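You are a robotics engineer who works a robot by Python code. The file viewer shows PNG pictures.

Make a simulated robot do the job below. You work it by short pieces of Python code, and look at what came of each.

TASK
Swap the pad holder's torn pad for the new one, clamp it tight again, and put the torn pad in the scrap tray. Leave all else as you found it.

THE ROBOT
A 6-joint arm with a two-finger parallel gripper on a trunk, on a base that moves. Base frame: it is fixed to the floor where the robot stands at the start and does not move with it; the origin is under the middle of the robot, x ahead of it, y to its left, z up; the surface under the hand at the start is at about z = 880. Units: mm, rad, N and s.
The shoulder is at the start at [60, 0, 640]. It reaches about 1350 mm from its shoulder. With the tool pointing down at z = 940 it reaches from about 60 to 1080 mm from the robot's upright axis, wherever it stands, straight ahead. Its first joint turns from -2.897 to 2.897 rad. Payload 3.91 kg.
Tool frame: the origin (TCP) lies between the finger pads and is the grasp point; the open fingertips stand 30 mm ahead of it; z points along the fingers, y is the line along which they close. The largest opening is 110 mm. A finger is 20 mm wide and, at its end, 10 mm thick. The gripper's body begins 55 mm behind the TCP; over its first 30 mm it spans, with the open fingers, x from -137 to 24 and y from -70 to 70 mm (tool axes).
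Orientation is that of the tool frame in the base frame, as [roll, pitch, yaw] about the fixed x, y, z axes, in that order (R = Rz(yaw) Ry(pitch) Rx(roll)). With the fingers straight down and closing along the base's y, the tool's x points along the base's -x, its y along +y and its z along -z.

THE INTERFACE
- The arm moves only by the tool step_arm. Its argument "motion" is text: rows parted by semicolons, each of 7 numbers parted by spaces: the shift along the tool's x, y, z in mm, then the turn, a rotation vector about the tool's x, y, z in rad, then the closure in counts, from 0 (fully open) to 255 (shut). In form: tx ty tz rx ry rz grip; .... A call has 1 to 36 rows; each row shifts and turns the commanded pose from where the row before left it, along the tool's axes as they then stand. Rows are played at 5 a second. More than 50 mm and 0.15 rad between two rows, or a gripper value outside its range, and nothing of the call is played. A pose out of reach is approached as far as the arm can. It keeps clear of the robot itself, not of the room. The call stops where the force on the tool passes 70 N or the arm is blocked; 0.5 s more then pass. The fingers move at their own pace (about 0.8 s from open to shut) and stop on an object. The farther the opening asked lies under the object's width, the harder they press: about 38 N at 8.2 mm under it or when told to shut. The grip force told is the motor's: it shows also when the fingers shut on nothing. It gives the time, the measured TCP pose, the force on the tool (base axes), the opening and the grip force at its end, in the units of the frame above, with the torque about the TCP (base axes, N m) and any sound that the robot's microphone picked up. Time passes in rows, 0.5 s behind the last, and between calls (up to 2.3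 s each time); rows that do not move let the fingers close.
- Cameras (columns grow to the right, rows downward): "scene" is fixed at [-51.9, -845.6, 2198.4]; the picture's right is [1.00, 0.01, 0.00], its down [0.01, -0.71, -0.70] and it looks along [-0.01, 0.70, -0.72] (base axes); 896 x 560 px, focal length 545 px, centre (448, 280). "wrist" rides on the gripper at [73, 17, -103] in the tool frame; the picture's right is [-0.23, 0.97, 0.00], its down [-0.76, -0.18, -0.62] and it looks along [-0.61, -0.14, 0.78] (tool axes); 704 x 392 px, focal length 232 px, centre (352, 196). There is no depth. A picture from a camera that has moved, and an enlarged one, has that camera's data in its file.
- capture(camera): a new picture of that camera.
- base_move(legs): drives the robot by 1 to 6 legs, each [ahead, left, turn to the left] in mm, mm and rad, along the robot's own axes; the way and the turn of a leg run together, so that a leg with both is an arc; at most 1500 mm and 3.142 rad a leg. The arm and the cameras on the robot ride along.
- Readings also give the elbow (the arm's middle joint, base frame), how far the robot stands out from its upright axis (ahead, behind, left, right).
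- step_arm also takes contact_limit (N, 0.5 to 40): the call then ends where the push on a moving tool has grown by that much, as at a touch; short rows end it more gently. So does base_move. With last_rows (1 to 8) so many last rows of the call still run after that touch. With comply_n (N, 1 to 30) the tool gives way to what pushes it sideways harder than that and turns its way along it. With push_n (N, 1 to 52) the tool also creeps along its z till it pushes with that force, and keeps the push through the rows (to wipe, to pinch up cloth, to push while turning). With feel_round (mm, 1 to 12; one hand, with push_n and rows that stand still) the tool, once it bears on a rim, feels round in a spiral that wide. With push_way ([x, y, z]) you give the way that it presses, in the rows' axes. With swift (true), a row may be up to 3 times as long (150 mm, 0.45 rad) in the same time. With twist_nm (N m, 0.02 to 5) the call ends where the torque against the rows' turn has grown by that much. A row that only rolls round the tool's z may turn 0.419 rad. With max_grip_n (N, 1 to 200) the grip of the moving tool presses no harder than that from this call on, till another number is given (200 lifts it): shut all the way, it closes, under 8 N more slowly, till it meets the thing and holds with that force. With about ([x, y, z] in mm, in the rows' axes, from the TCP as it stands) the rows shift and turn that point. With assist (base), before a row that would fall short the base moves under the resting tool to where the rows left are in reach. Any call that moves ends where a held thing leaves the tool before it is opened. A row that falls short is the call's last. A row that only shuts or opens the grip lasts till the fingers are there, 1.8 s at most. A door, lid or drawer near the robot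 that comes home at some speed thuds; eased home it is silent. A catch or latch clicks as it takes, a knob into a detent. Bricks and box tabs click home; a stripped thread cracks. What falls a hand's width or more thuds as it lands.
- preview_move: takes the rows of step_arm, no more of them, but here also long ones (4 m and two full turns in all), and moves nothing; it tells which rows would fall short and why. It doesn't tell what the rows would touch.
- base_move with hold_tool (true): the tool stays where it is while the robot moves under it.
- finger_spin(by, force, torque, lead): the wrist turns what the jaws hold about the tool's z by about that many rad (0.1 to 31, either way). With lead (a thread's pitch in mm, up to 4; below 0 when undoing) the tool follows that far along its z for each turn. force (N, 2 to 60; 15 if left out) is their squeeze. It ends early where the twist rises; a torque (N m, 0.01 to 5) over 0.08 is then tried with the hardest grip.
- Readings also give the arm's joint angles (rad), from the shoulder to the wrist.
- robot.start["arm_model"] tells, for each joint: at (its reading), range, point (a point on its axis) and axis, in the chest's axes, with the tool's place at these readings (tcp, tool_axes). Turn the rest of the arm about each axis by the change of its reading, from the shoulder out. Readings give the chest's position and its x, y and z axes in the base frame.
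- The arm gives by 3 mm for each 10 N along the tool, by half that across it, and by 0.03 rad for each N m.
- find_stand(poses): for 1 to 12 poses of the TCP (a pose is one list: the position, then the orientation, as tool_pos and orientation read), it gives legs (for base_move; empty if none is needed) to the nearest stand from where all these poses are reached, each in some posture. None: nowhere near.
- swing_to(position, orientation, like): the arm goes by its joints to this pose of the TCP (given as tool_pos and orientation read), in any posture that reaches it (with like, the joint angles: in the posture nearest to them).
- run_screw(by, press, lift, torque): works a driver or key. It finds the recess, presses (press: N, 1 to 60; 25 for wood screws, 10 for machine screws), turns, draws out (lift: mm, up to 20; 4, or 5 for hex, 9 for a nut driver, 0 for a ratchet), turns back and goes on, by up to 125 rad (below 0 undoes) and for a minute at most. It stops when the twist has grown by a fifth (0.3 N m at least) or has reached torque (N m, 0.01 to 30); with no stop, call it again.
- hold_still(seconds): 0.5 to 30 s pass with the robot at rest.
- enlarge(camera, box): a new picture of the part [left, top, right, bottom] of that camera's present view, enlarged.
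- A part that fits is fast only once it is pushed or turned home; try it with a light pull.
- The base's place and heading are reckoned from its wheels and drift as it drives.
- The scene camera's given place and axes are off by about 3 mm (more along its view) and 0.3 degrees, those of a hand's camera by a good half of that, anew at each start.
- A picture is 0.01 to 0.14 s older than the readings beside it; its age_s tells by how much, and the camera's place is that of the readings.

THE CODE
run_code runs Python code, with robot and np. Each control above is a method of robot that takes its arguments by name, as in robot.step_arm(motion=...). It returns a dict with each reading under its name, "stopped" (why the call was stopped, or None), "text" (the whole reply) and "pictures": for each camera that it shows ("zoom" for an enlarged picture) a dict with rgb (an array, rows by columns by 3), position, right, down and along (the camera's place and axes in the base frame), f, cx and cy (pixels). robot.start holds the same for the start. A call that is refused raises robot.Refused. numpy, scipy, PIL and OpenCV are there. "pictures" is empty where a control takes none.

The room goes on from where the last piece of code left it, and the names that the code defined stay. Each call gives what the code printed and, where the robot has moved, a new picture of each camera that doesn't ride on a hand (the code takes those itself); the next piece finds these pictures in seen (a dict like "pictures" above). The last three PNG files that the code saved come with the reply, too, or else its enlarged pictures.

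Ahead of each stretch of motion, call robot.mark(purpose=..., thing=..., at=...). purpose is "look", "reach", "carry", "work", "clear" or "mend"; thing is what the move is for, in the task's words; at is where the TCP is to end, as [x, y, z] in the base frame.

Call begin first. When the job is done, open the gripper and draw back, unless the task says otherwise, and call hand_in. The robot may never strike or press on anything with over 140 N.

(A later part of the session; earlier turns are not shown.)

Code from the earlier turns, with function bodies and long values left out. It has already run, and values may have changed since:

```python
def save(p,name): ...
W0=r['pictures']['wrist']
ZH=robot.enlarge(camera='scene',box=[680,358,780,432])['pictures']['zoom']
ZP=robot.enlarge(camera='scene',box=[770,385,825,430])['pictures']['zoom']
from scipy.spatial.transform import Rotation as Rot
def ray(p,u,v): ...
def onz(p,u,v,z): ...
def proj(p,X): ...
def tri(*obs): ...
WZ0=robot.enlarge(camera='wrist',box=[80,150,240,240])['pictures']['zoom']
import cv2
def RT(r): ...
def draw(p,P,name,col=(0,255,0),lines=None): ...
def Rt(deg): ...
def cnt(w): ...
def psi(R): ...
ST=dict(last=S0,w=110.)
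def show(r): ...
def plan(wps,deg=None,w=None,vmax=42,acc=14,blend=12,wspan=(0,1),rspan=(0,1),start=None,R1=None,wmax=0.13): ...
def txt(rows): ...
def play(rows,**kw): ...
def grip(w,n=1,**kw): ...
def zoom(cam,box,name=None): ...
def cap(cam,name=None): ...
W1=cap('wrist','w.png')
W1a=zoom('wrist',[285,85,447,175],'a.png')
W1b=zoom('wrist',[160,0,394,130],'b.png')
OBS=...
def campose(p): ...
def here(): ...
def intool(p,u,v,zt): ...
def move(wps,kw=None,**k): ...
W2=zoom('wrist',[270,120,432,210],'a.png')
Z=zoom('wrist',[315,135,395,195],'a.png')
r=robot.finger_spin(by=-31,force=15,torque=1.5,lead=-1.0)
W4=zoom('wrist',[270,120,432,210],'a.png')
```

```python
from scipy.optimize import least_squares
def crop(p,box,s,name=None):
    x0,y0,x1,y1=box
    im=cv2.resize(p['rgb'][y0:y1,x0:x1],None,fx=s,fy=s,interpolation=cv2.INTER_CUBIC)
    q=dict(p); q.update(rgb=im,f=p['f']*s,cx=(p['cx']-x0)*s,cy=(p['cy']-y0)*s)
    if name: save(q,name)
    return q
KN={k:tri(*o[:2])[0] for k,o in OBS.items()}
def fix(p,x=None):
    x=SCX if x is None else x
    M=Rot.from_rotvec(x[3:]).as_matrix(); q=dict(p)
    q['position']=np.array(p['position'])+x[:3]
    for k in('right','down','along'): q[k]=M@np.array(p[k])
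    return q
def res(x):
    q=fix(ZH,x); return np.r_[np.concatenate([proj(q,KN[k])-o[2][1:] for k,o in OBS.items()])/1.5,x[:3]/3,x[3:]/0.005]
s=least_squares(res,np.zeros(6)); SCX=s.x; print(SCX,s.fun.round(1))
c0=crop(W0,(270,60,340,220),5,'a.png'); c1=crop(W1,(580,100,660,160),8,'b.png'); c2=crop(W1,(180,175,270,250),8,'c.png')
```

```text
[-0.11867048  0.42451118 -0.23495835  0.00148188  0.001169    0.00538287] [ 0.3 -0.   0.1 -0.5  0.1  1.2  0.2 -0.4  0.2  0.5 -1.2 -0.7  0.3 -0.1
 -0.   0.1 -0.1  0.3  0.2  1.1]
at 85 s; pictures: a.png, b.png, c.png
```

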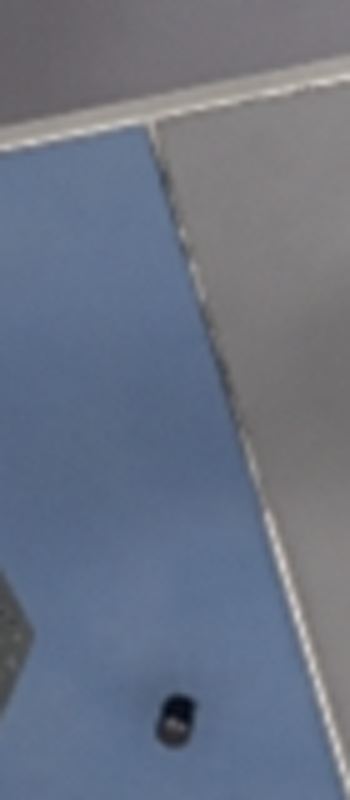

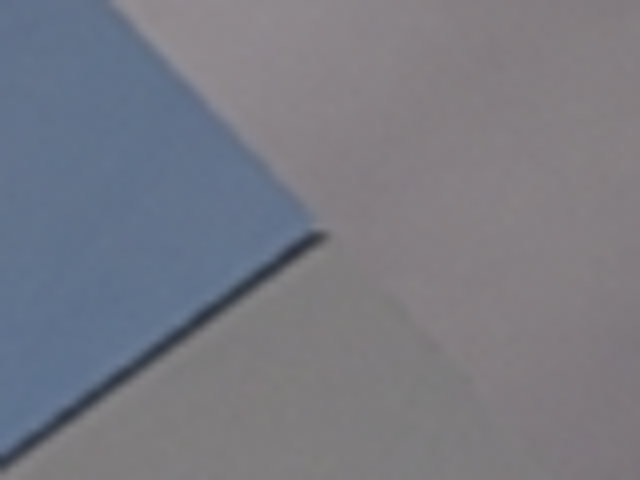

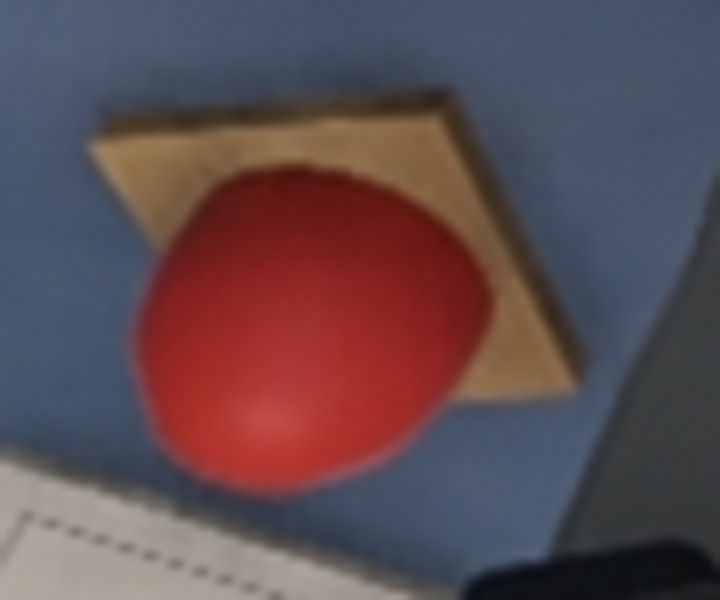

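```python
print('mat corner',tri((c0,146,125),(c1,316,229)))
print('base corner top',tri((WZ0,506,59),(W1a,611,40),(fix(ZH),226,82)))
print('base corner bottom',tri((WZ0,513,48),(fix(ZH),220,92)),tri((WZ0,68,128),(fix(ZH),351,509)))
print('base BL top',tri((WZ0,56,139),(fix(ZH),356,500)))
ZPf=fix(ZP)
for z in (890,892,894):
    P=np.array([onz(ZPf,u,v,z) for u,v in[(255,270),(470,443),(621,319),(405,149)]])
    print(z,P[:,:2].round(1).tolist(),np.linalg.norm(P-np.roll(P,-1,0),axis=1).round(1),P.mean(0).round(1))
d=np.roll(P,-1,0)-P; print(np.degrees(np.arctan2(d[:,1],d[:,0])))
print(proj(ZPf,P[0]-[0,0,10]),proj(ZPf,P[1]-[0,0,10]))
print(intool(W4,358.5,209,16),intool(W4,358.5,209,15.5))
```

```text
mat corner (array([594.6, 279.3, 882.3]), [0.1, 0.1])
base corner top (array([659.9,  91.1, 889.5]), [0.3, 0.5, 0.3])
base corner bottom (array([658.9,  90.8, 883.6]), [0.3, 0.3]) (array([650.7, -87.7, 884.8]), [0.3, 0.3])
base BL top (array([651. , -87.4, 890.6]), [0.2, 0.2])
890 [[843.6, -30.5], [872.5, -72.4], [918.5, -41.3], [889.6, 1.2]] [50.9 55.6 51.3 55.8] [881.1 -35.8 890. ]
892 [[842.3, -31.8], [871.1, -73.6], [917.0, -42.5], [888.1, -0.1]] [50.9 55.5 51.3 55.7] [879.6 -37.  892. ]
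894 [[840.9, -33.0], [869.7, -74.8], [915.5, -43.7], [886.7, -1.4]] [50.8 55.4 51.2 55.6] [878.2 -38.2 894. ]
[ -55.42953824   34.13680918  124.29104797 -145.44070429]
[235.28699429 293.69359035] [448.80769451 466.30689776]
[ 1.39  0.6  16.  ] [ 1.7   0.67 15.5 ]
at 85 s; pictures: none, as the robot has not moved
```

```python
ST['w']=0
robot.mark(purpose='carry',thing='far thumb nut',at=[710,145,919])
R0,t0=here()
rows=plan([[702.2,51.4,1002],[706,100,1002],[710,145,965],[710,145,926]],deg=90,start=(R0,t0),vmax=26,acc=7,blend=7,rspan=(0.2,0.95))
print(len(rows)); print(np.round(rows,2)[:5])
r=play(rows); print(here()[1])
W5=cap('wrist','w.png'); W5a=zoom('wrist',[270,120,432,210],'a.png')
r=play([[0,0,2,0,0,0,255]]*6,contact_limit=3); print(here())
```

```text
18
[[ 0.00e+00 -1.00e-02 -2.27e+00  0.00e+00  0.00e+00  0.00e+00  2.55e+02]
 [ 0.00e+00 -2.00e-02 -5.50e+00  0.00e+00  0.00e+00  0.00e+00  2.55e+02]
 [-5.00e-02 -1.30e-01 -8.63e+00  0.00e+00  0.00e+00  0.00e+00  2.55e+02]
 [-1.07e+00 -2.43e+00 -9.35e+00  0.00e+00  0.00e+00  0.00e+00  2.55e+02]
 [-3.81e+00 -8.52e+00 -2.73e+00  0.00e+00 -0.00e+00  3.00e-02  2.55e+02]]
t 88.9 pos [709.9 145.7 927.6] psi 90.27 zax [-0.0026 -0.     -1.    ] F [0.6, -0.1, -0.3] T [0.0, -0.03, 0.02] w 24.7 gf 36.6 stop None
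[710.52989991 146.80221789 927.38314988]
t 90.7 pos [711.2 146.3 919.6] psi 90.27 zax [-0.0026 -0.     -1.    ] F [-0.4, -0.5, 1.0] T [-0.03, -0.03, 0.0] w 24.7 gf 36.6 stop stopped in row 6: the force on the tool changed by as much as was asked; the commanded pose now lies on the row's line, as far along as the tool got
(array([[ 3.13579262e-03, -9.99994849e-01, -6.84825558e-04],
       [-9.99993785e-01, -3.13468429e-03, -1.61352830e-03],
       [ 1.61137327e-03,  6.89880992e-04, -9.99998464e-01]]), array([710.5995218 , 145.98664067, 918.57031659]))
at 91 s; pictures: scene, w.png, a.png
```

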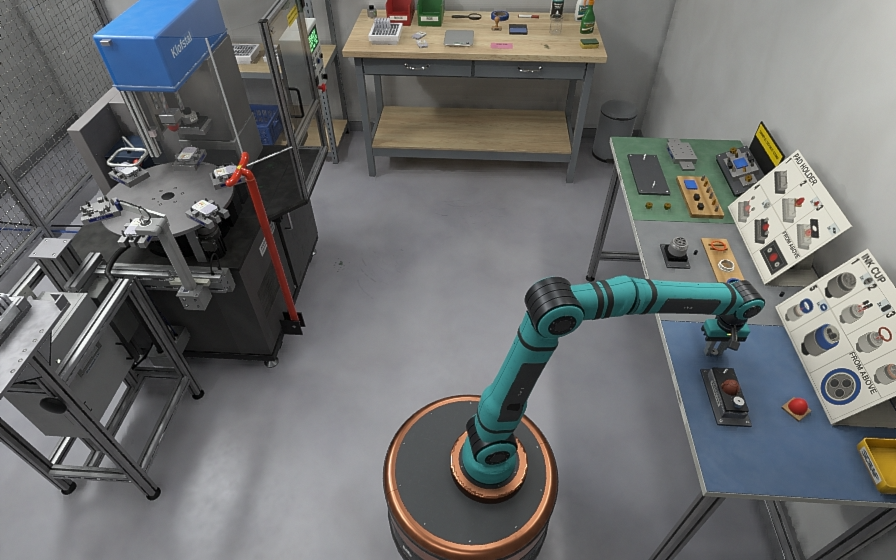

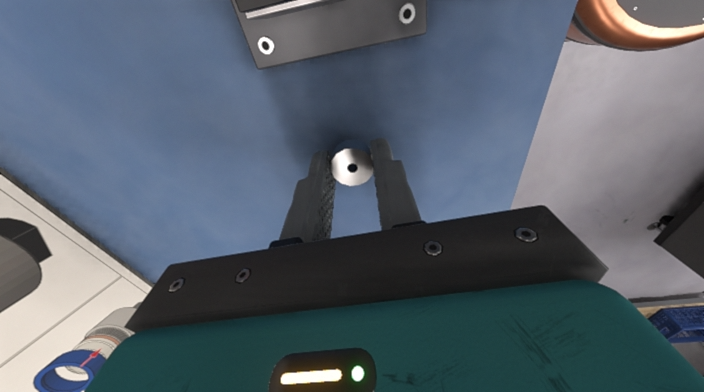

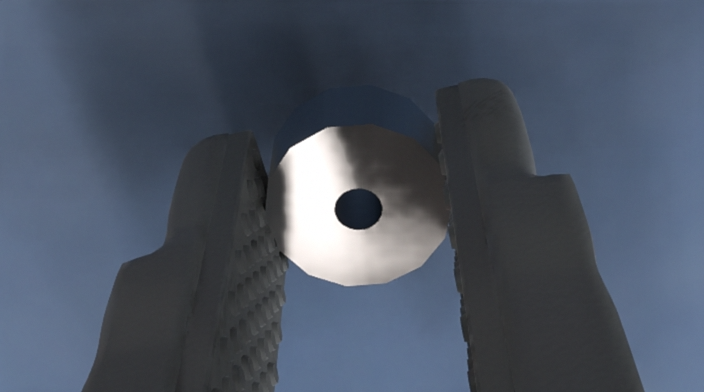

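```python
robot.mark(purpose='clear',thing='far thumb nut',at=[710.6,146,919])
grip(42)
NA=zoom('wrist',[270,120,432,210],'b.png'); poseA=campose(NA)
robot.mark(purpose='reach',thing='near thumb nut of the pad holder',at=[697,-52.2,966])
r=move([[710.6,146,965],[708,100,1006],[698,-35,1006],[697,-52.2,988]],deg=30,vmax=36,acc=10,blend=8,rspan=(0.15,0.95))
W6=cap('wrist','w.png')
W6a=zoom('wrist',[270,100,432,190],'a.png')
```

```text
t 91.3 pos [711.2 146.  919.2] psi 90.27 zax [-0.0026 -0.001  -1.    ] F [-0.3, -0.2, 0.5] T [0.0, 0.03, 0.03] w 42.1 gf 0.1 stop None
t 95.1 pos [695.8 -53.  988. ] psi 29.89 zax [-0.0011  0.0058 -1.    ] F [0.5, -0.5, 0.3] T [-0.03, 0.01, -0.03] w 42.1 gf 0.0 stop None
   cam-derived [695.88 -53.15 988.81] psi 29.78 aim [697, -52.2, 988]
at 95 s; pictures: scene, b.png, w.png, a.png
```

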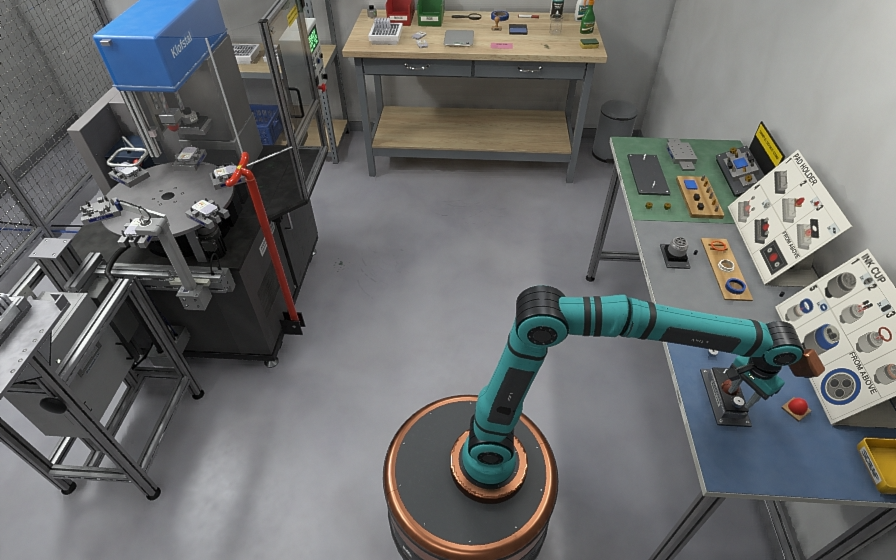

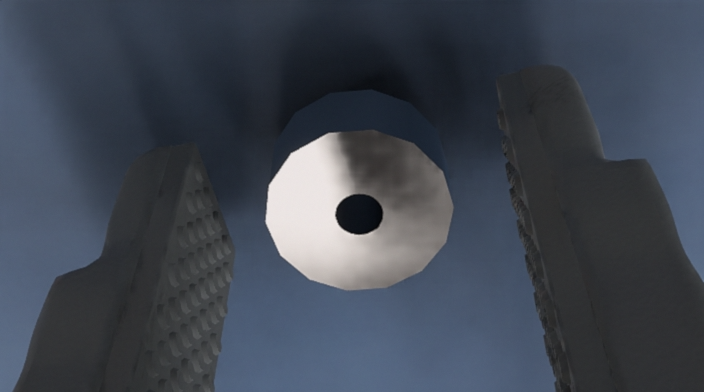

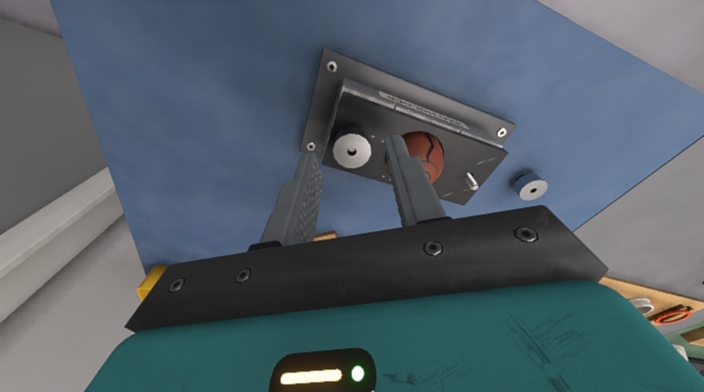

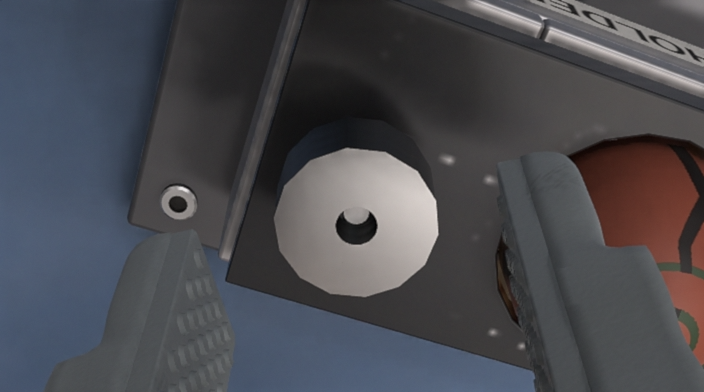

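```python
print(tri((WZ0,111,327),(W1b,147,163.5),(W6a,356.5,225.5)), onz(W6a,356.5,225.5,949.0))
print(tri((WZ0,184,347),(W1b,91,235),(W6a,226,281)))
W6b=zoom('wrist',[440,145,566,215],'b.png')
XB=onz(W6a,356.5,225.5,949.0)
r=move([[XB[0],XB[1],978],[XB[0],XB[1],966.3]],deg=30,vmax=10,acc=6,blend=3)
W7=zoom('wrist',[270,120,432,210],'a.png')
```

```text
(array([696.9, -52.6, 948.8]), [0.3, 0.7, 0.7]) [696.05983278 -52.84942596 949.        ]
(array([724.9, -69.6, 928.8]), [0.2, 0.7, 0.7])
t 96.2 pos [696.7 -52.  966. ] psi 30.29 zax [ 4.8e-03 -2.0e-04 -1.0e+00] F [0.6, 0.1, 0.6] T [-0.05, 0.02, 0.0] w 42.1 gf 0.2 stop None
   cam-derived [695.73 -51.99 965.37] psi 30.30 aim [np.float64(696.0598327795499), np.float64(-52.84942596033099), 966.3]
at 96 s; pictures: scene, b.png, a.png
```

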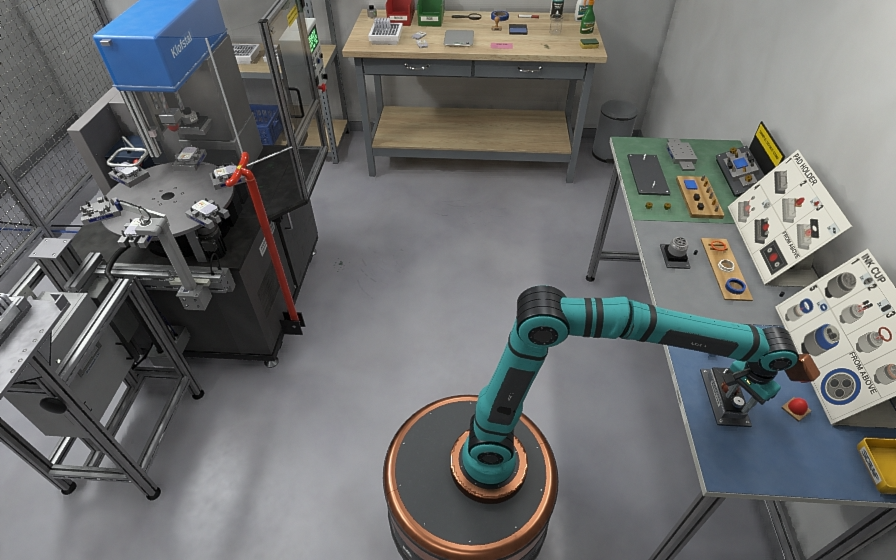

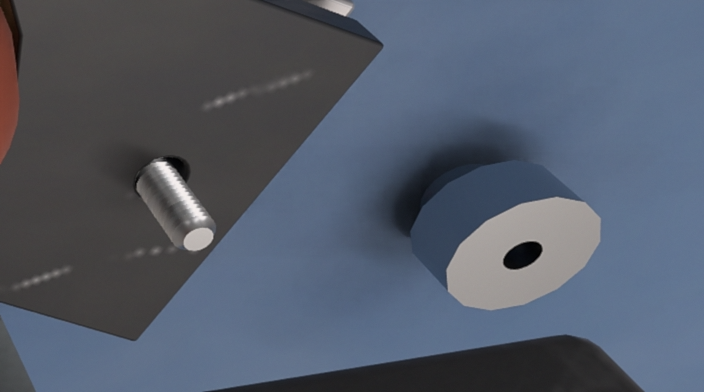

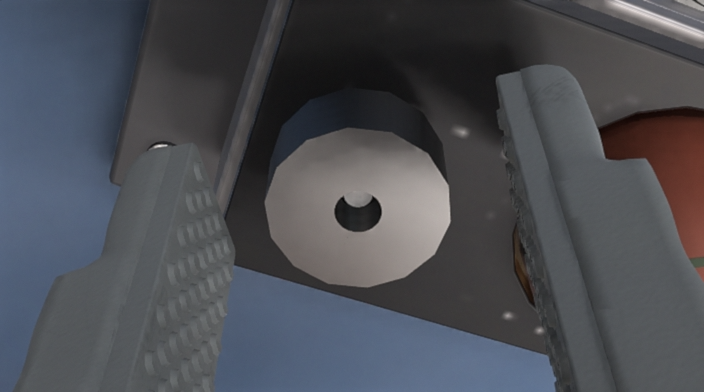

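```python
robot.mark(purpose='work',thing='near thumb nut of the pad holder',at=[696.3,-52.4,973])
r=robot.finger_spin(by=-31,force=15,torque=1.5,lead=-1.0); ST['last']=r; print(r['text'])
print(here())
W8=zoom('wrist',[270,120,432,210],'a.png')
S8=zoom('scene',[690,355,790,430],'c.png')
```

```text
clock: 164.3
tool_pos: [698.2, -53.0, 969.8]
orientation: [-3.126, 0.007, -0.712]
force: [0.9, 0.6, 0.1]
mean force: [0.07, 0.23, 0.54]
torque: [0.0, -0.01, 0.01]
width: 39.1
finger_force: 0.0
joint angles: [0.087, 0.072, 0.0, 1.677, 0.016, 1.386, -2.52]
elbow: [147.2, -9.3, 1228.2]
robot x, y, heading: [3.6, -1.5, -0.002]
stands out: [764.0, 305.0, 305.0, 305.0]
chest position: [62.3, -0.5, 638.5]
chest axes: [[1.0, -0.0001, -0.0034], [0.0001, 1.0, 0.0002], [0.0034, -0.0002, 1.0]]
fingers rolled: -23.911
strokes: 9
(array([[ 0.75703648, -0.65333218,  0.00726915],
       [-0.65335636, -0.75689231,  0.01547601],
       [-0.00460901, -0.01646525, -0.99985382]]), array([697.1645959 , -52.64778071, 968.33280672]))
at 164 s; pictures: scene, a.png, c.png
```

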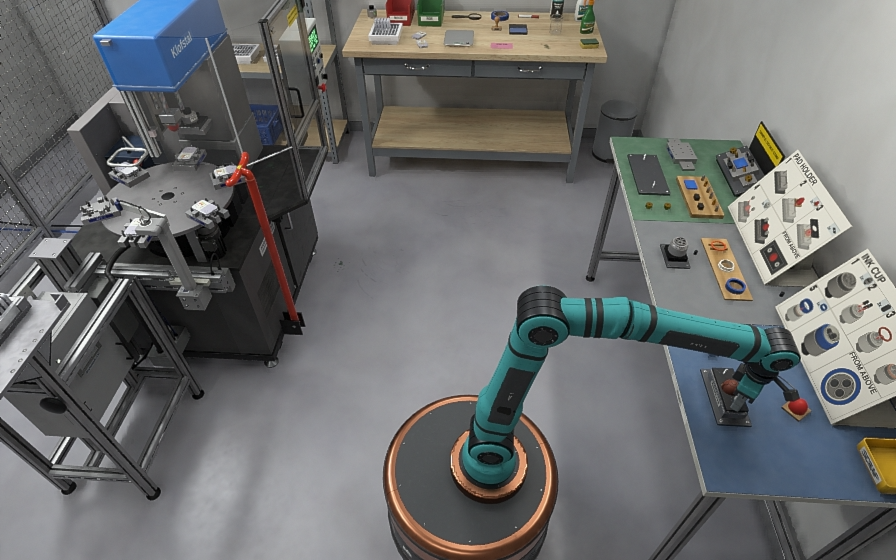

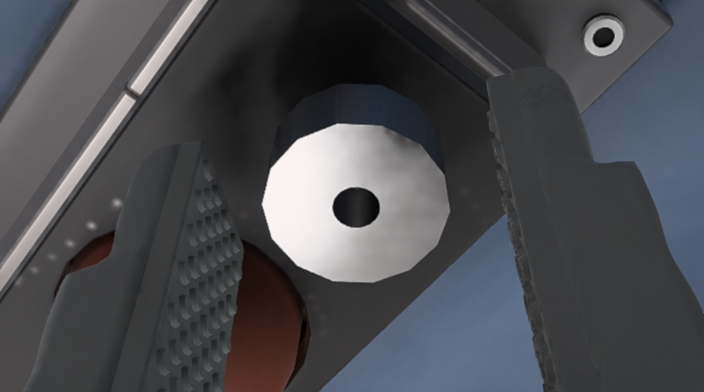

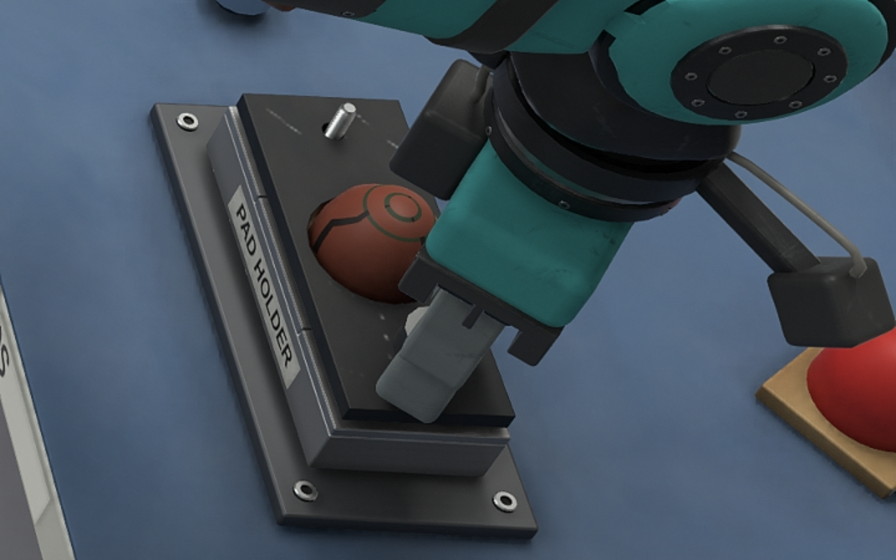

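```python
r=robot.finger_spin(by=-12,force=15,torque=1.5,lead=-1.0); ST['last']=r; print(r['text'])
print(here())
W8=zoom('wrist',[270,120,432,210],'a.png')
S8=zoom('scene',[690,355,790,430],'c.png')
```

```text
clock: 176.5
tool_pos: [698.1, -51.4, 976.4]
orientation: [-3.126, 0.007, -0.714]
force: [0.2, -0.6, -0.7]
torque: [-0.02, 0.04, 0.0]
width: 23.4
finger_force: 12.7
joint angles: [0.087, 0.07, 0.0, 1.667, 0.017, 1.398, -2.519]
elbow: [147.8, -6.9, 1229.9]
robot x, y, heading: [3.6, -1.5, -0.002]
stands out: [764.0, 305.0, 305.0, 305.0]
chest position: [62.3, -0.5, 638.5]
chest axes: [[1.0, 0.0, -0.0034], [0.0, 1.0, 0.0002], [0.0034, -0.0002, 1.0]]
fingers rolled: -3.142
strokes: 2
stopped: it has come off its thread and is still held
(array([[ 0.75638164, -0.65410612,  0.0056567 ],
       [-0.65409764, -0.75622851,  0.01657436],
       [-0.00656363, -0.01623658, -0.99984663]]), array([696.05966992, -51.49159885, 975.0729326 ]))
at 176 s; pictures: scene, a.png, c.png
```

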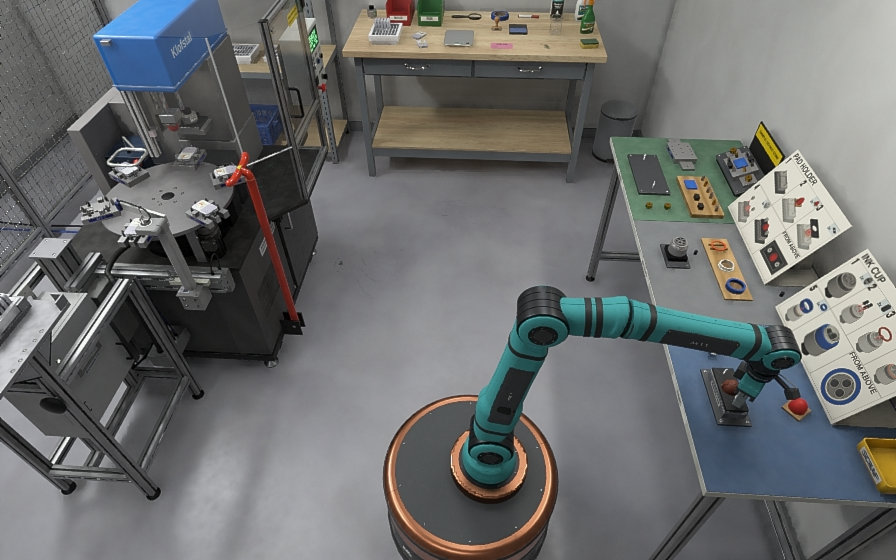

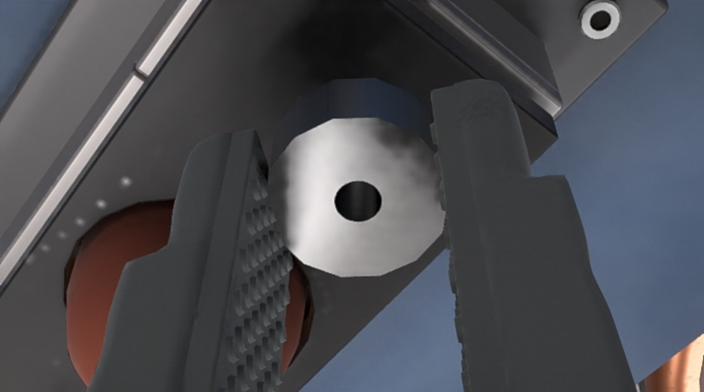

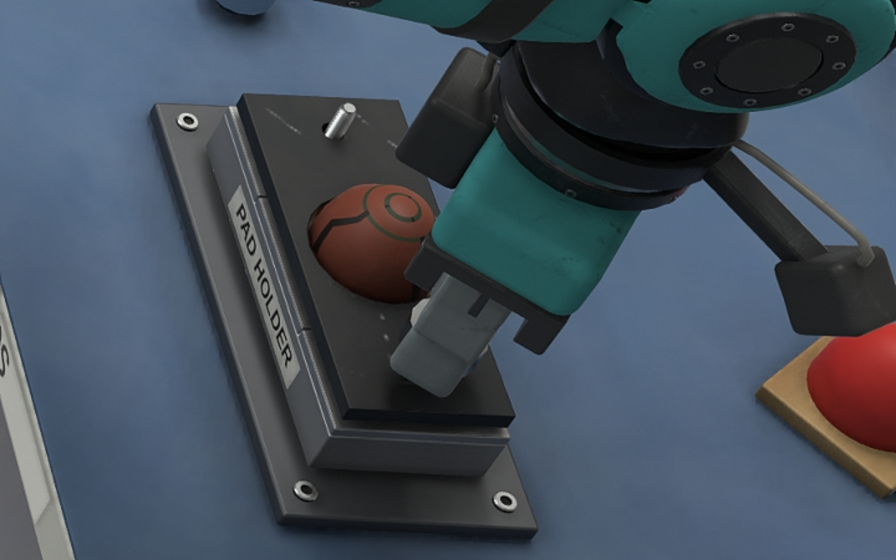

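```python
ST['w']=0
robot.mark(purpose='carry',thing='near thumb nut',at=[692,-148,919])
R0,t0=here()
rows=plan([[696.2,-51.8,1003],[694,-102,1003],[692,-148,965],[692,-148,924]],deg=87.3,start=(R0,t0),vmax=26,acc=7,blend=7,rspan=(0.2,0.95))
r=play(rows); print(here()[1])
r=play([[0,0,2,0,0,0,255]]*6,contact_limit=3); print(here())
W9=zoom('wrist',[270,120,432,210],'a.png')
```

```text
t 180.0 pos [ 692.2 -148.6  923.6] psi 87.47 zax [-3.6e-03 -8.0e-04 -1.0e+00] F [-0.5, -0.1, -1.0] T [0.01, -0.01, 0.0] w 23.0 gf 36.6 stop None
[ 693.52986782 -150.13142042  924.79659514]
t 181.5 pos [ 693.9 -148.7  920.7] psi 87.47 zax [-3.6e-03 -8.0e-04 -1.0e+00] F [-0.2, -1.1, 0.7] T [-0.03, -0.02, 0.0] w 23.0 gf 36.4 stop stopped in row 5: the force on the tool changed by as much as was asked; the commanded pose now lies on the row's line, as far along as the tool got
(array([[-0.04597126, -0.99893734, -0.00329093],
       [-0.99893536,  0.04598335, -0.00369762],
       [ 0.00384502,  0.00311744, -0.99998775]]), array([ 693.9126625 , -149.54060975,  920.56642552]))
at 181 s; pictures: scene, a.png
```

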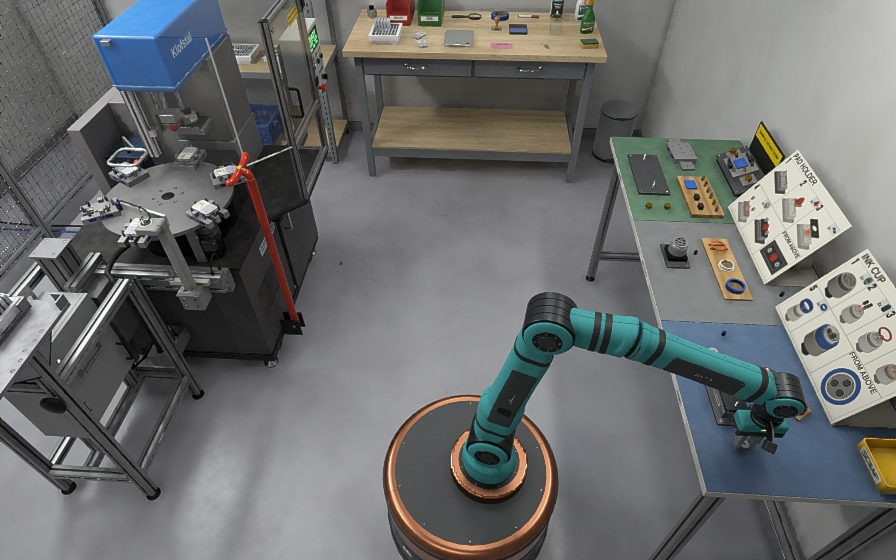

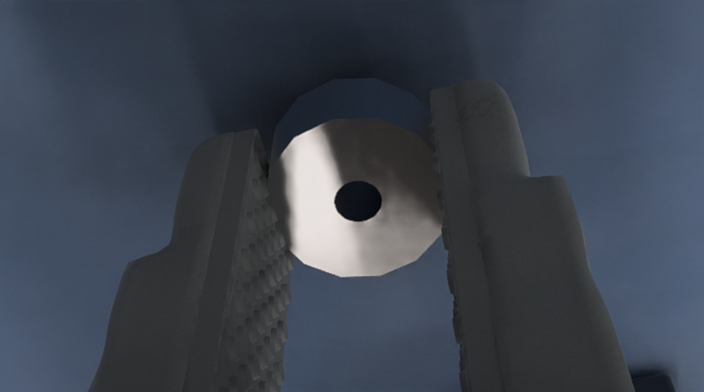

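```python
robot.mark(purpose='clear',thing='near thumb nut',at=[693.9,-149,920.6])
grip(42)
NB=zoom('wrist',[270,120,432,210],'b.png'); poseB=campose(NB)
robot.mark(purpose='reach',thing='clamp plate of the pad holder',at=[699.2,-0.6,951])
r=move([[693.9,-149,965],[695,-105,1003],[698.5,-15,1003],[699.2,-0.6,978]],deg=87.1,w=76,wspan=(0.15,0.8),vmax=32,acc=10,blend=8)
W10=cap('wrist','w.png')
W10a=zoom('wrist',[190,50,514,230],'a.png')
```

```text
t 182.0 pos [ 693.8 -149.1  920.3] psi 87.52 zax [-4.6e-03 -8.0e-04 -1.0e+00] F [-0.3, 0.2, -0.3] T [0.01, -0.03, -0.02] w 42.2 gf 0.1 stop None
t 184.5 pos [ 6.982e+02 -3.000e-01  9.793e+02] psi 87.24 zax [ 0.0028  0.0049 -1.    ] F [-0.4, 0.1, 0.1] T [-0.04, -0.02, -0.03] w 75.4 gf 0.0 stop None
   cam-derived [698.39  -0.99 979.2 ] psi 87.09 aim [699.2, -0.6, 978]
at 184 s; pictures: scene, b.png, w.png, a.png
```

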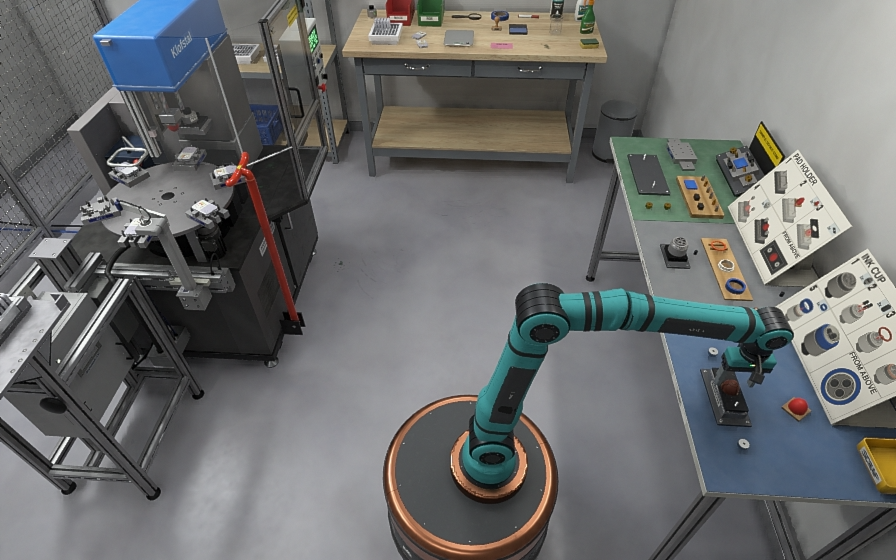

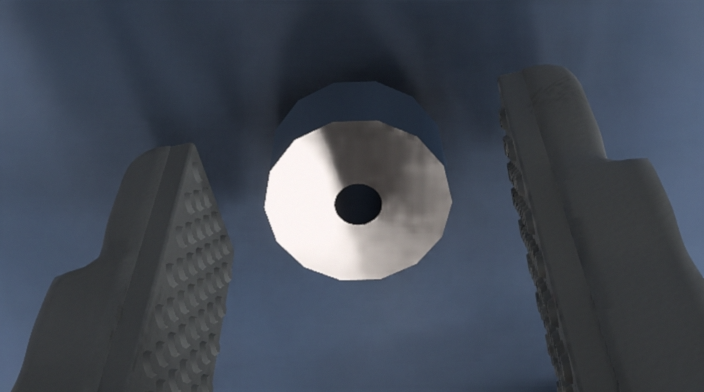

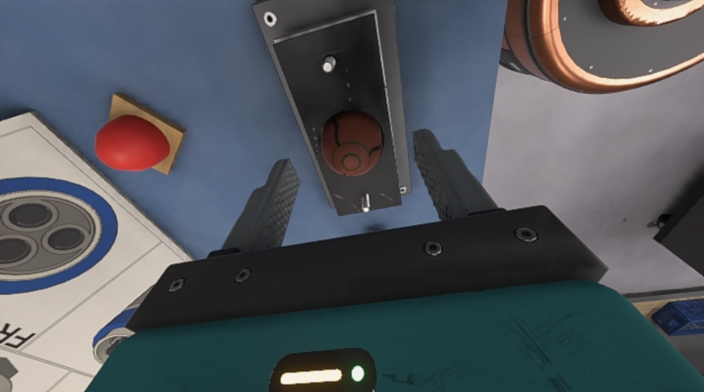

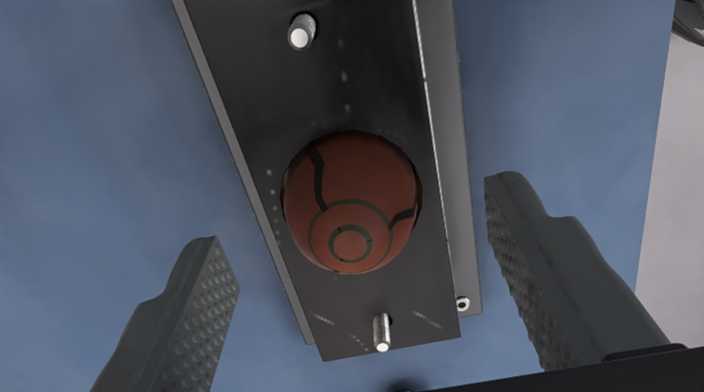

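```python
W10b=zoom('wrist',[245,0,407,90],'a.png')
W10c=zoom('wrist',[300,160,426,230],'b.png')
W10d=zoom('wrist',[60,85,231,180],'c.png')
```

```text
at 184 s; pictures: a.png, b.png, c.png
```

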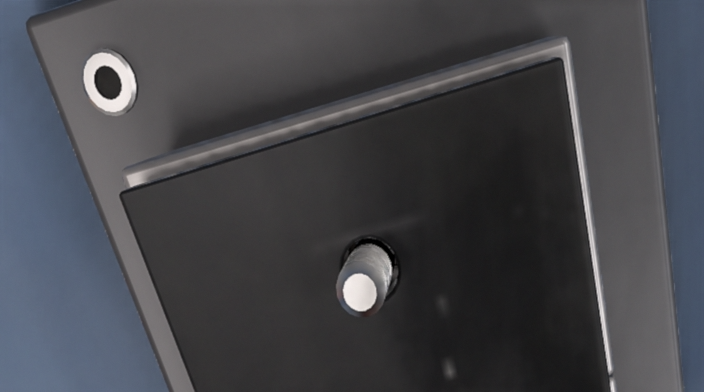

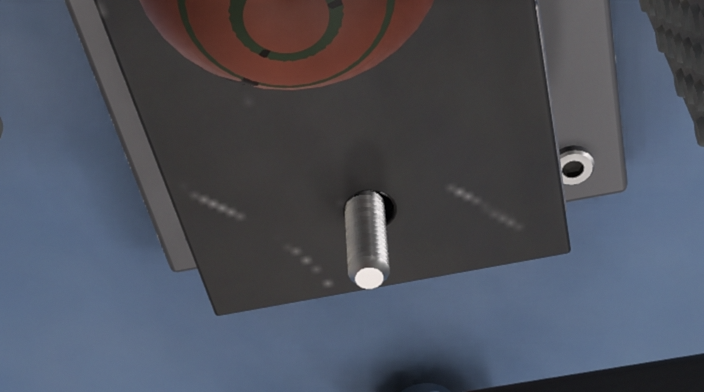

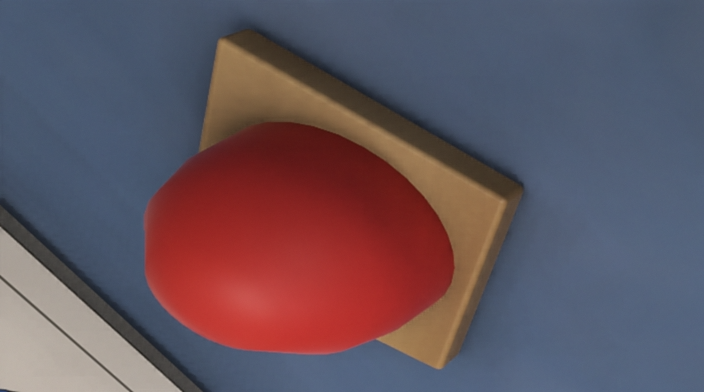

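```python
PL=np.array([onz(W10b,119,193,928.8),onz(W10b,564,56,928.8),onz(W10c,571,252,928.8),onz(W10c,217,316,928.8)])
def rect(P):
    d=np.roll(P,-1,0)-P
    print(P.round(1).tolist(),'\n  sides',np.linalg.norm(d,axis=1).round(1),'ang',np.degrees(np.arctan2(d[:,1],d[:,0])).round(1),'c',P.mean(0).round(1))
rect(PL)
S8f=fix(S8); ZHf=fix(ZH)
print('stud far',tri((W10c,369,278),(W6b,198,239),(S8f,349,107)))
print('stud near',tri((W10b,359.5,292),(W7,358,197),(W6a,356.5,214),(W1b,157,160)), onz(W10b,359.5,292,945))
print('plate TL bottom',tri((WZ0,423,158),(ZHf,311,84)),'plate BL bottom',tri((WZ0,68,217),(ZHf,415,402)),'top',tri((WZ0,51,231),(ZHf,421,391)))
print('block TL top',tri((WZ0,432,149),(ZHf,304,86)),tri((WZ0,439,140),(ZHf,299,93)),'block BL',tri((W10b,567,40),(ZHf,408,414),(WZ0,73,209)))
NP=np.array([tri((W10d,*a),(ZPf,*b))[0] for a,b in [((503,199),(255,270)),((219,39),(470,443)),((443,370),(405,149))]])
print(NP, [tri((W10d,*a),(ZPf,*b))[1] for a,b in [((503,199),(255,270)),((219,39),(470,443)),((443,370),(405,149))]])
rect(np.array([NP[0],NP[1],NP[1]+NP[2]-NP[0],NP[2]]))
print(tri((W10d,524,187),(ZPf,243,287)),tri((W10d,250,28),(ZPf,459,461)))
```

```text
[[724.2, -71.2, 928.8], [666.5, -68.9, 928.8], [672.2, 66.9, 928.8], [729.8, 64.6, 928.8]] 
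  sides [ 57.7 135.9  57.6 136. ] ang [177.7  87.6  -2.2 -92.4] c [698.2  -2.2 928.8]
stud far (array([701.8,  51.9, 943. ]), [0.9, 0.2, 0.8])
stud near (array([696.9, -52.8, 943.2]), [1.4, 1.4, 0.3, 1.1]) [696.2537903  -54.40204899 945.        ]
plate TL bottom (array([673.9,  68.5, 921. ]), [0.2, 0.2]) plate BL bottom (array([667.2, -66.7, 921.8]), [0.0, 0.0]) top (array([667.2, -66.4, 928.8]), [0.3, 0.3])
block TL top (array([673.1,  70.1, 917.4]), [0.1, 0.1]) (array([672.7,  70.1, 912.9]), [0.2, 0.2]) block BL (array([665.8, -69.3, 917.4]), [1.1, 0.4, 1.1])
[[838.8 -34.6 895.9]
 [869.  -75.3 893.9]
 [886.9  -1.5 892.2]] [[0.7, 0.7], [0.7, 0.7], [1.2, 1.2]]
[[838.8, -34.6, 895.9], [869.0, -75.3, 893.9], [917.1, -42.2, 890.2], [886.9, -1.5, 892.2]] 
  sides [50.7 58.5 50.7 58.5] ang [ -53.4   34.5  126.6 -145.5] c [878.  -38.4 893. ]
(array([839.9, -33.9, 887.6]), [0.8, 0.8]) (array([870. , -75.2, 885.9]), [1.1, 1.1])
at 184 s; pictures: none, as the robot has not moved
```

```python
r=move([[698.3,-1.7,951.8]],deg=87.5,w=70,vmax=12,acc=6)
grip(0)
print(here())
W11=cap('wrist','w.png')
W11a=zoom('wrist',[190,50,514,230],'a.png')
S11=zoom('scene',[690,355,790,430],'c.png')
```

```text
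t 185.8 pos [699.   -1.8 952.1] psi 87.75 zax [-4.e-04  5.e-03 -1.e+00] F [-0.2, 0.6, 0.7] T [-0.02, 0.0, 0.0] w 69.4 gf 0.1 stop None
   cam-derived [ 6.9946e+02 -1.6000e-01  9.5201e+02] psi 87.73 aim [698.3, -1.7, 951.8]
t 187.0 pos [699.   -1.4 951.9] psi 87.75 zax [-4.e-04  5.e-03 -1.e+00] F [0.4, -0.7, 0.8] T [0.03, -0.05, -0.02] w 57.5 gf 37.8 stop None
(array([[-4.00569107e-02, -9.99197127e-01, -7.38512498e-04],
       [-9.99196303e-01,  4.00557607e-02,  1.51118499e-03],
       [-1.48039002e-03,  7.98452360e-04, -9.99998585e-01]]), array([6.99546456e+02, 2.15793148e-01, 9.51795085e+02]))
at 187 s; pictures: scene, w.png, a.png, c.png
```

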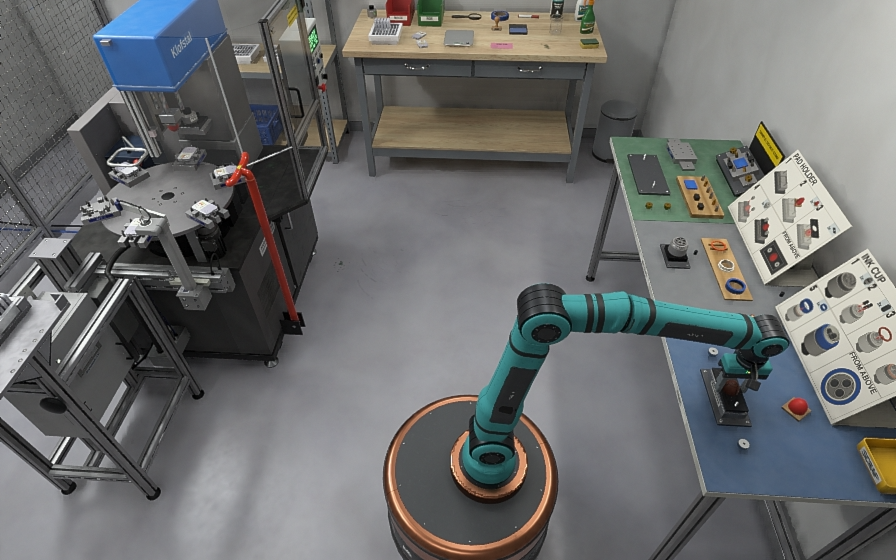

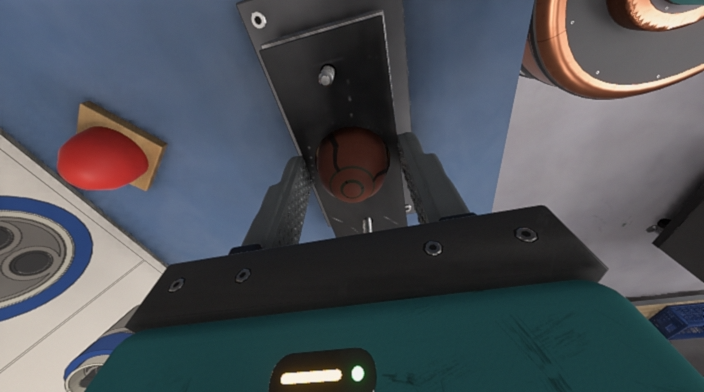

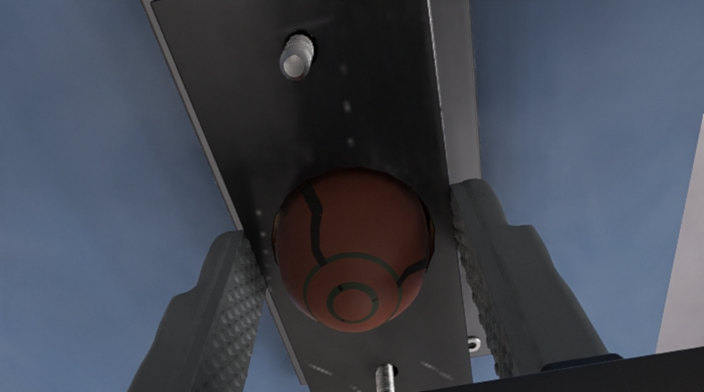

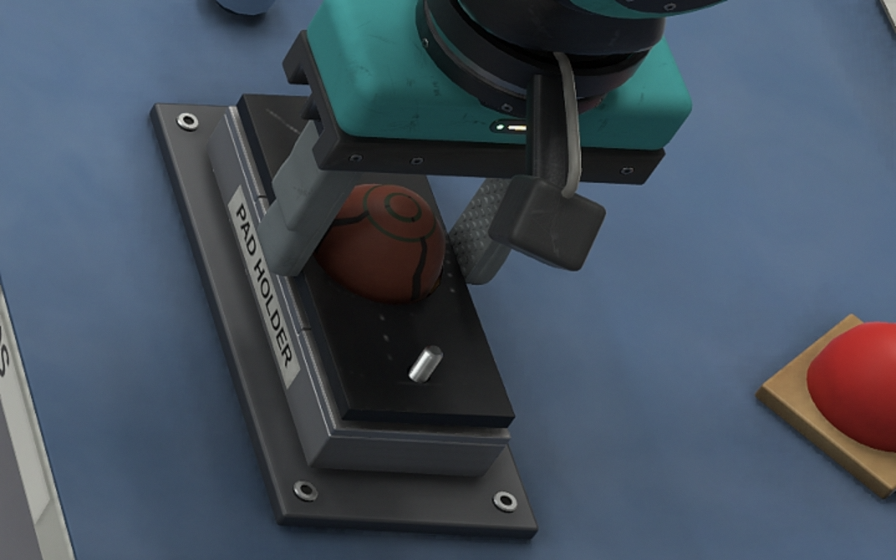

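```python
W11b=zoom('wrist',[245,5,407,95]); W11c=zoom('wrist',[310,180,418,240]); W11d=zoom('wrist',[30,95,210,195])
robot.mark(purpose='carry',thing='clamp plate',at=[812,112,914])
R0,t0=here()
rows=plan([[t0[0],t0[1],1006],[760,55,1006],[812,112,975],[812,112,920]],start=(R0,t0),vmax=28,acc=6,blend=7)
print(len(rows)); print(np.round(rows,2)[:8,:3])
r=play(rows); print(here()[1])
W12=cap('wrist','w.png')
S12=zoom('scene',[690,345,790,420],'c.png')
```

```text
15
[[-1.000e-02  0.000e+00 -3.890e+00]
 [-1.000e-02  1.000e-02 -9.450e+00]
 [-2.000e-02  1.000e-02 -1.500e+01]
 [-6.600e-01 -6.300e-01 -1.965e+01]
 [-1.383e+01 -1.407e+01 -6.200e+00]
 [-1.817e+01 -1.850e+01  1.000e-02]
 [-1.817e+01 -1.846e+01  1.300e-01]
 [-1.831e+01 -1.659e+01  6.180e+00]]
t 190.8 pos [810.9 111.  919.9] psi 87.75 zax [-0.0024  0.0051 -1.    ] F [-0.2, 0.2, -0.7] T [0.01, 0.01, -0.01] w 57.5 gf 38.5 stop None
[812.42744218 111.50439763 919.1157291 ]
at 191 s; pictures: scene, w.png, c.png
```

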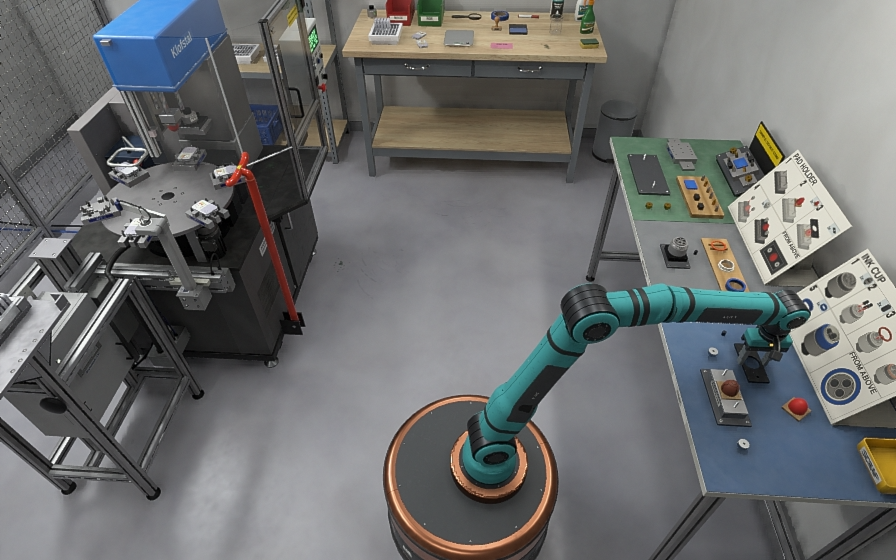

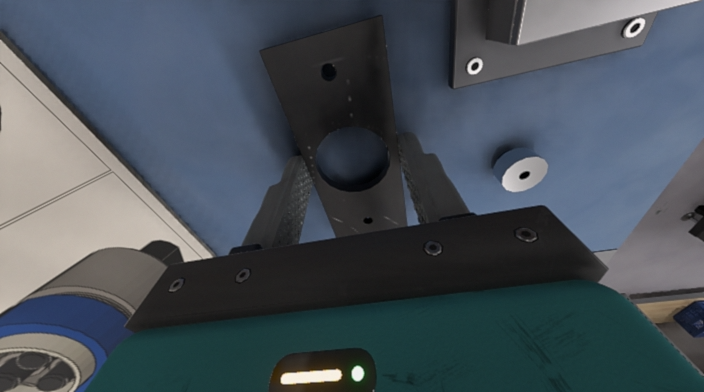

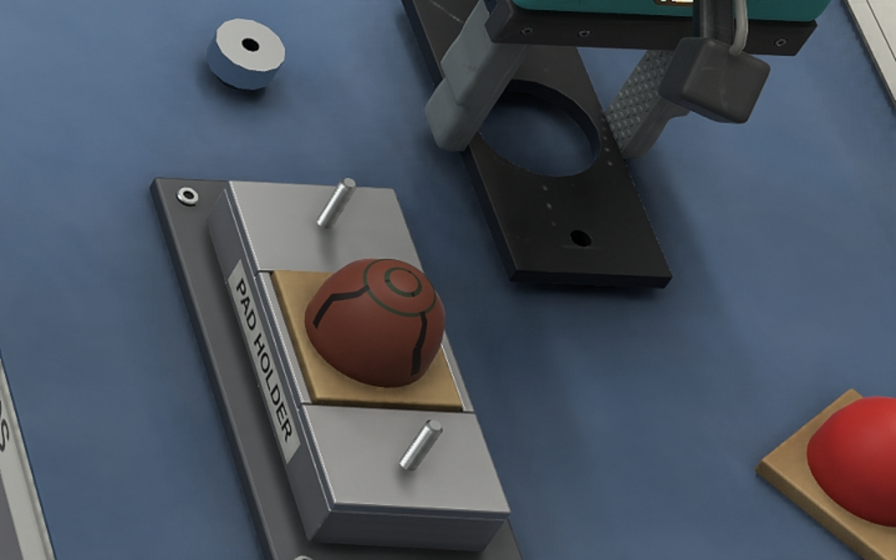

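```python
W12b=zoom('wrist',[245,5,407,95]); W12c=zoom('wrist',[310,180,418,240])
r=play([[0,0,2,0,0,0,255]]*6,contact_limit=3); print(here()[1])
robot.mark(purpose='clear',thing='clamp plate',at=[812,112,914])
grip(72)
PLT=cap('wrist','w.png'); posePL=campose(PLT); print(posePL)
S13=zoom('scene',[706,366,758,408],'a.png')
S13b=zoom('scene',[826,420,896,505],'b.png')
```

```text
t 192.5 pos [812.3 111.8 913.7] psi 87.75 zax [-4.e-04  5.e-03 -1.e+00] F [0.5, 0.3, -1.4] T [-0.01, -0.01, 0.01] w 57.5 gf 37.7 stop stopped in row 6: the force on the tool changed by as much as was asked; the commanded pose now lies on the row's line, as far along as the tool got
[811.98994324 112.68695308 913.59624115]
t 193.1 pos [811.  111.6 913.7] psi 87.75 zax [-0.0025  0.0031 -1.    ] F [0.1, -1.7, -0.3] T [0.0, 0.0, 0.0] w 72.4 gf 0.0 stop None
(array([[-0.04112531, -0.99914931, -0.0030602 ],
       [-0.99915276,  0.04112023,  0.00170207],
       [-0.00157479,  0.00312761, -0.99999387]]), array([811.68482246, 112.21416628, 915.06289402]))
at 193 s; pictures: scene, w.png, a.png, b.png
```

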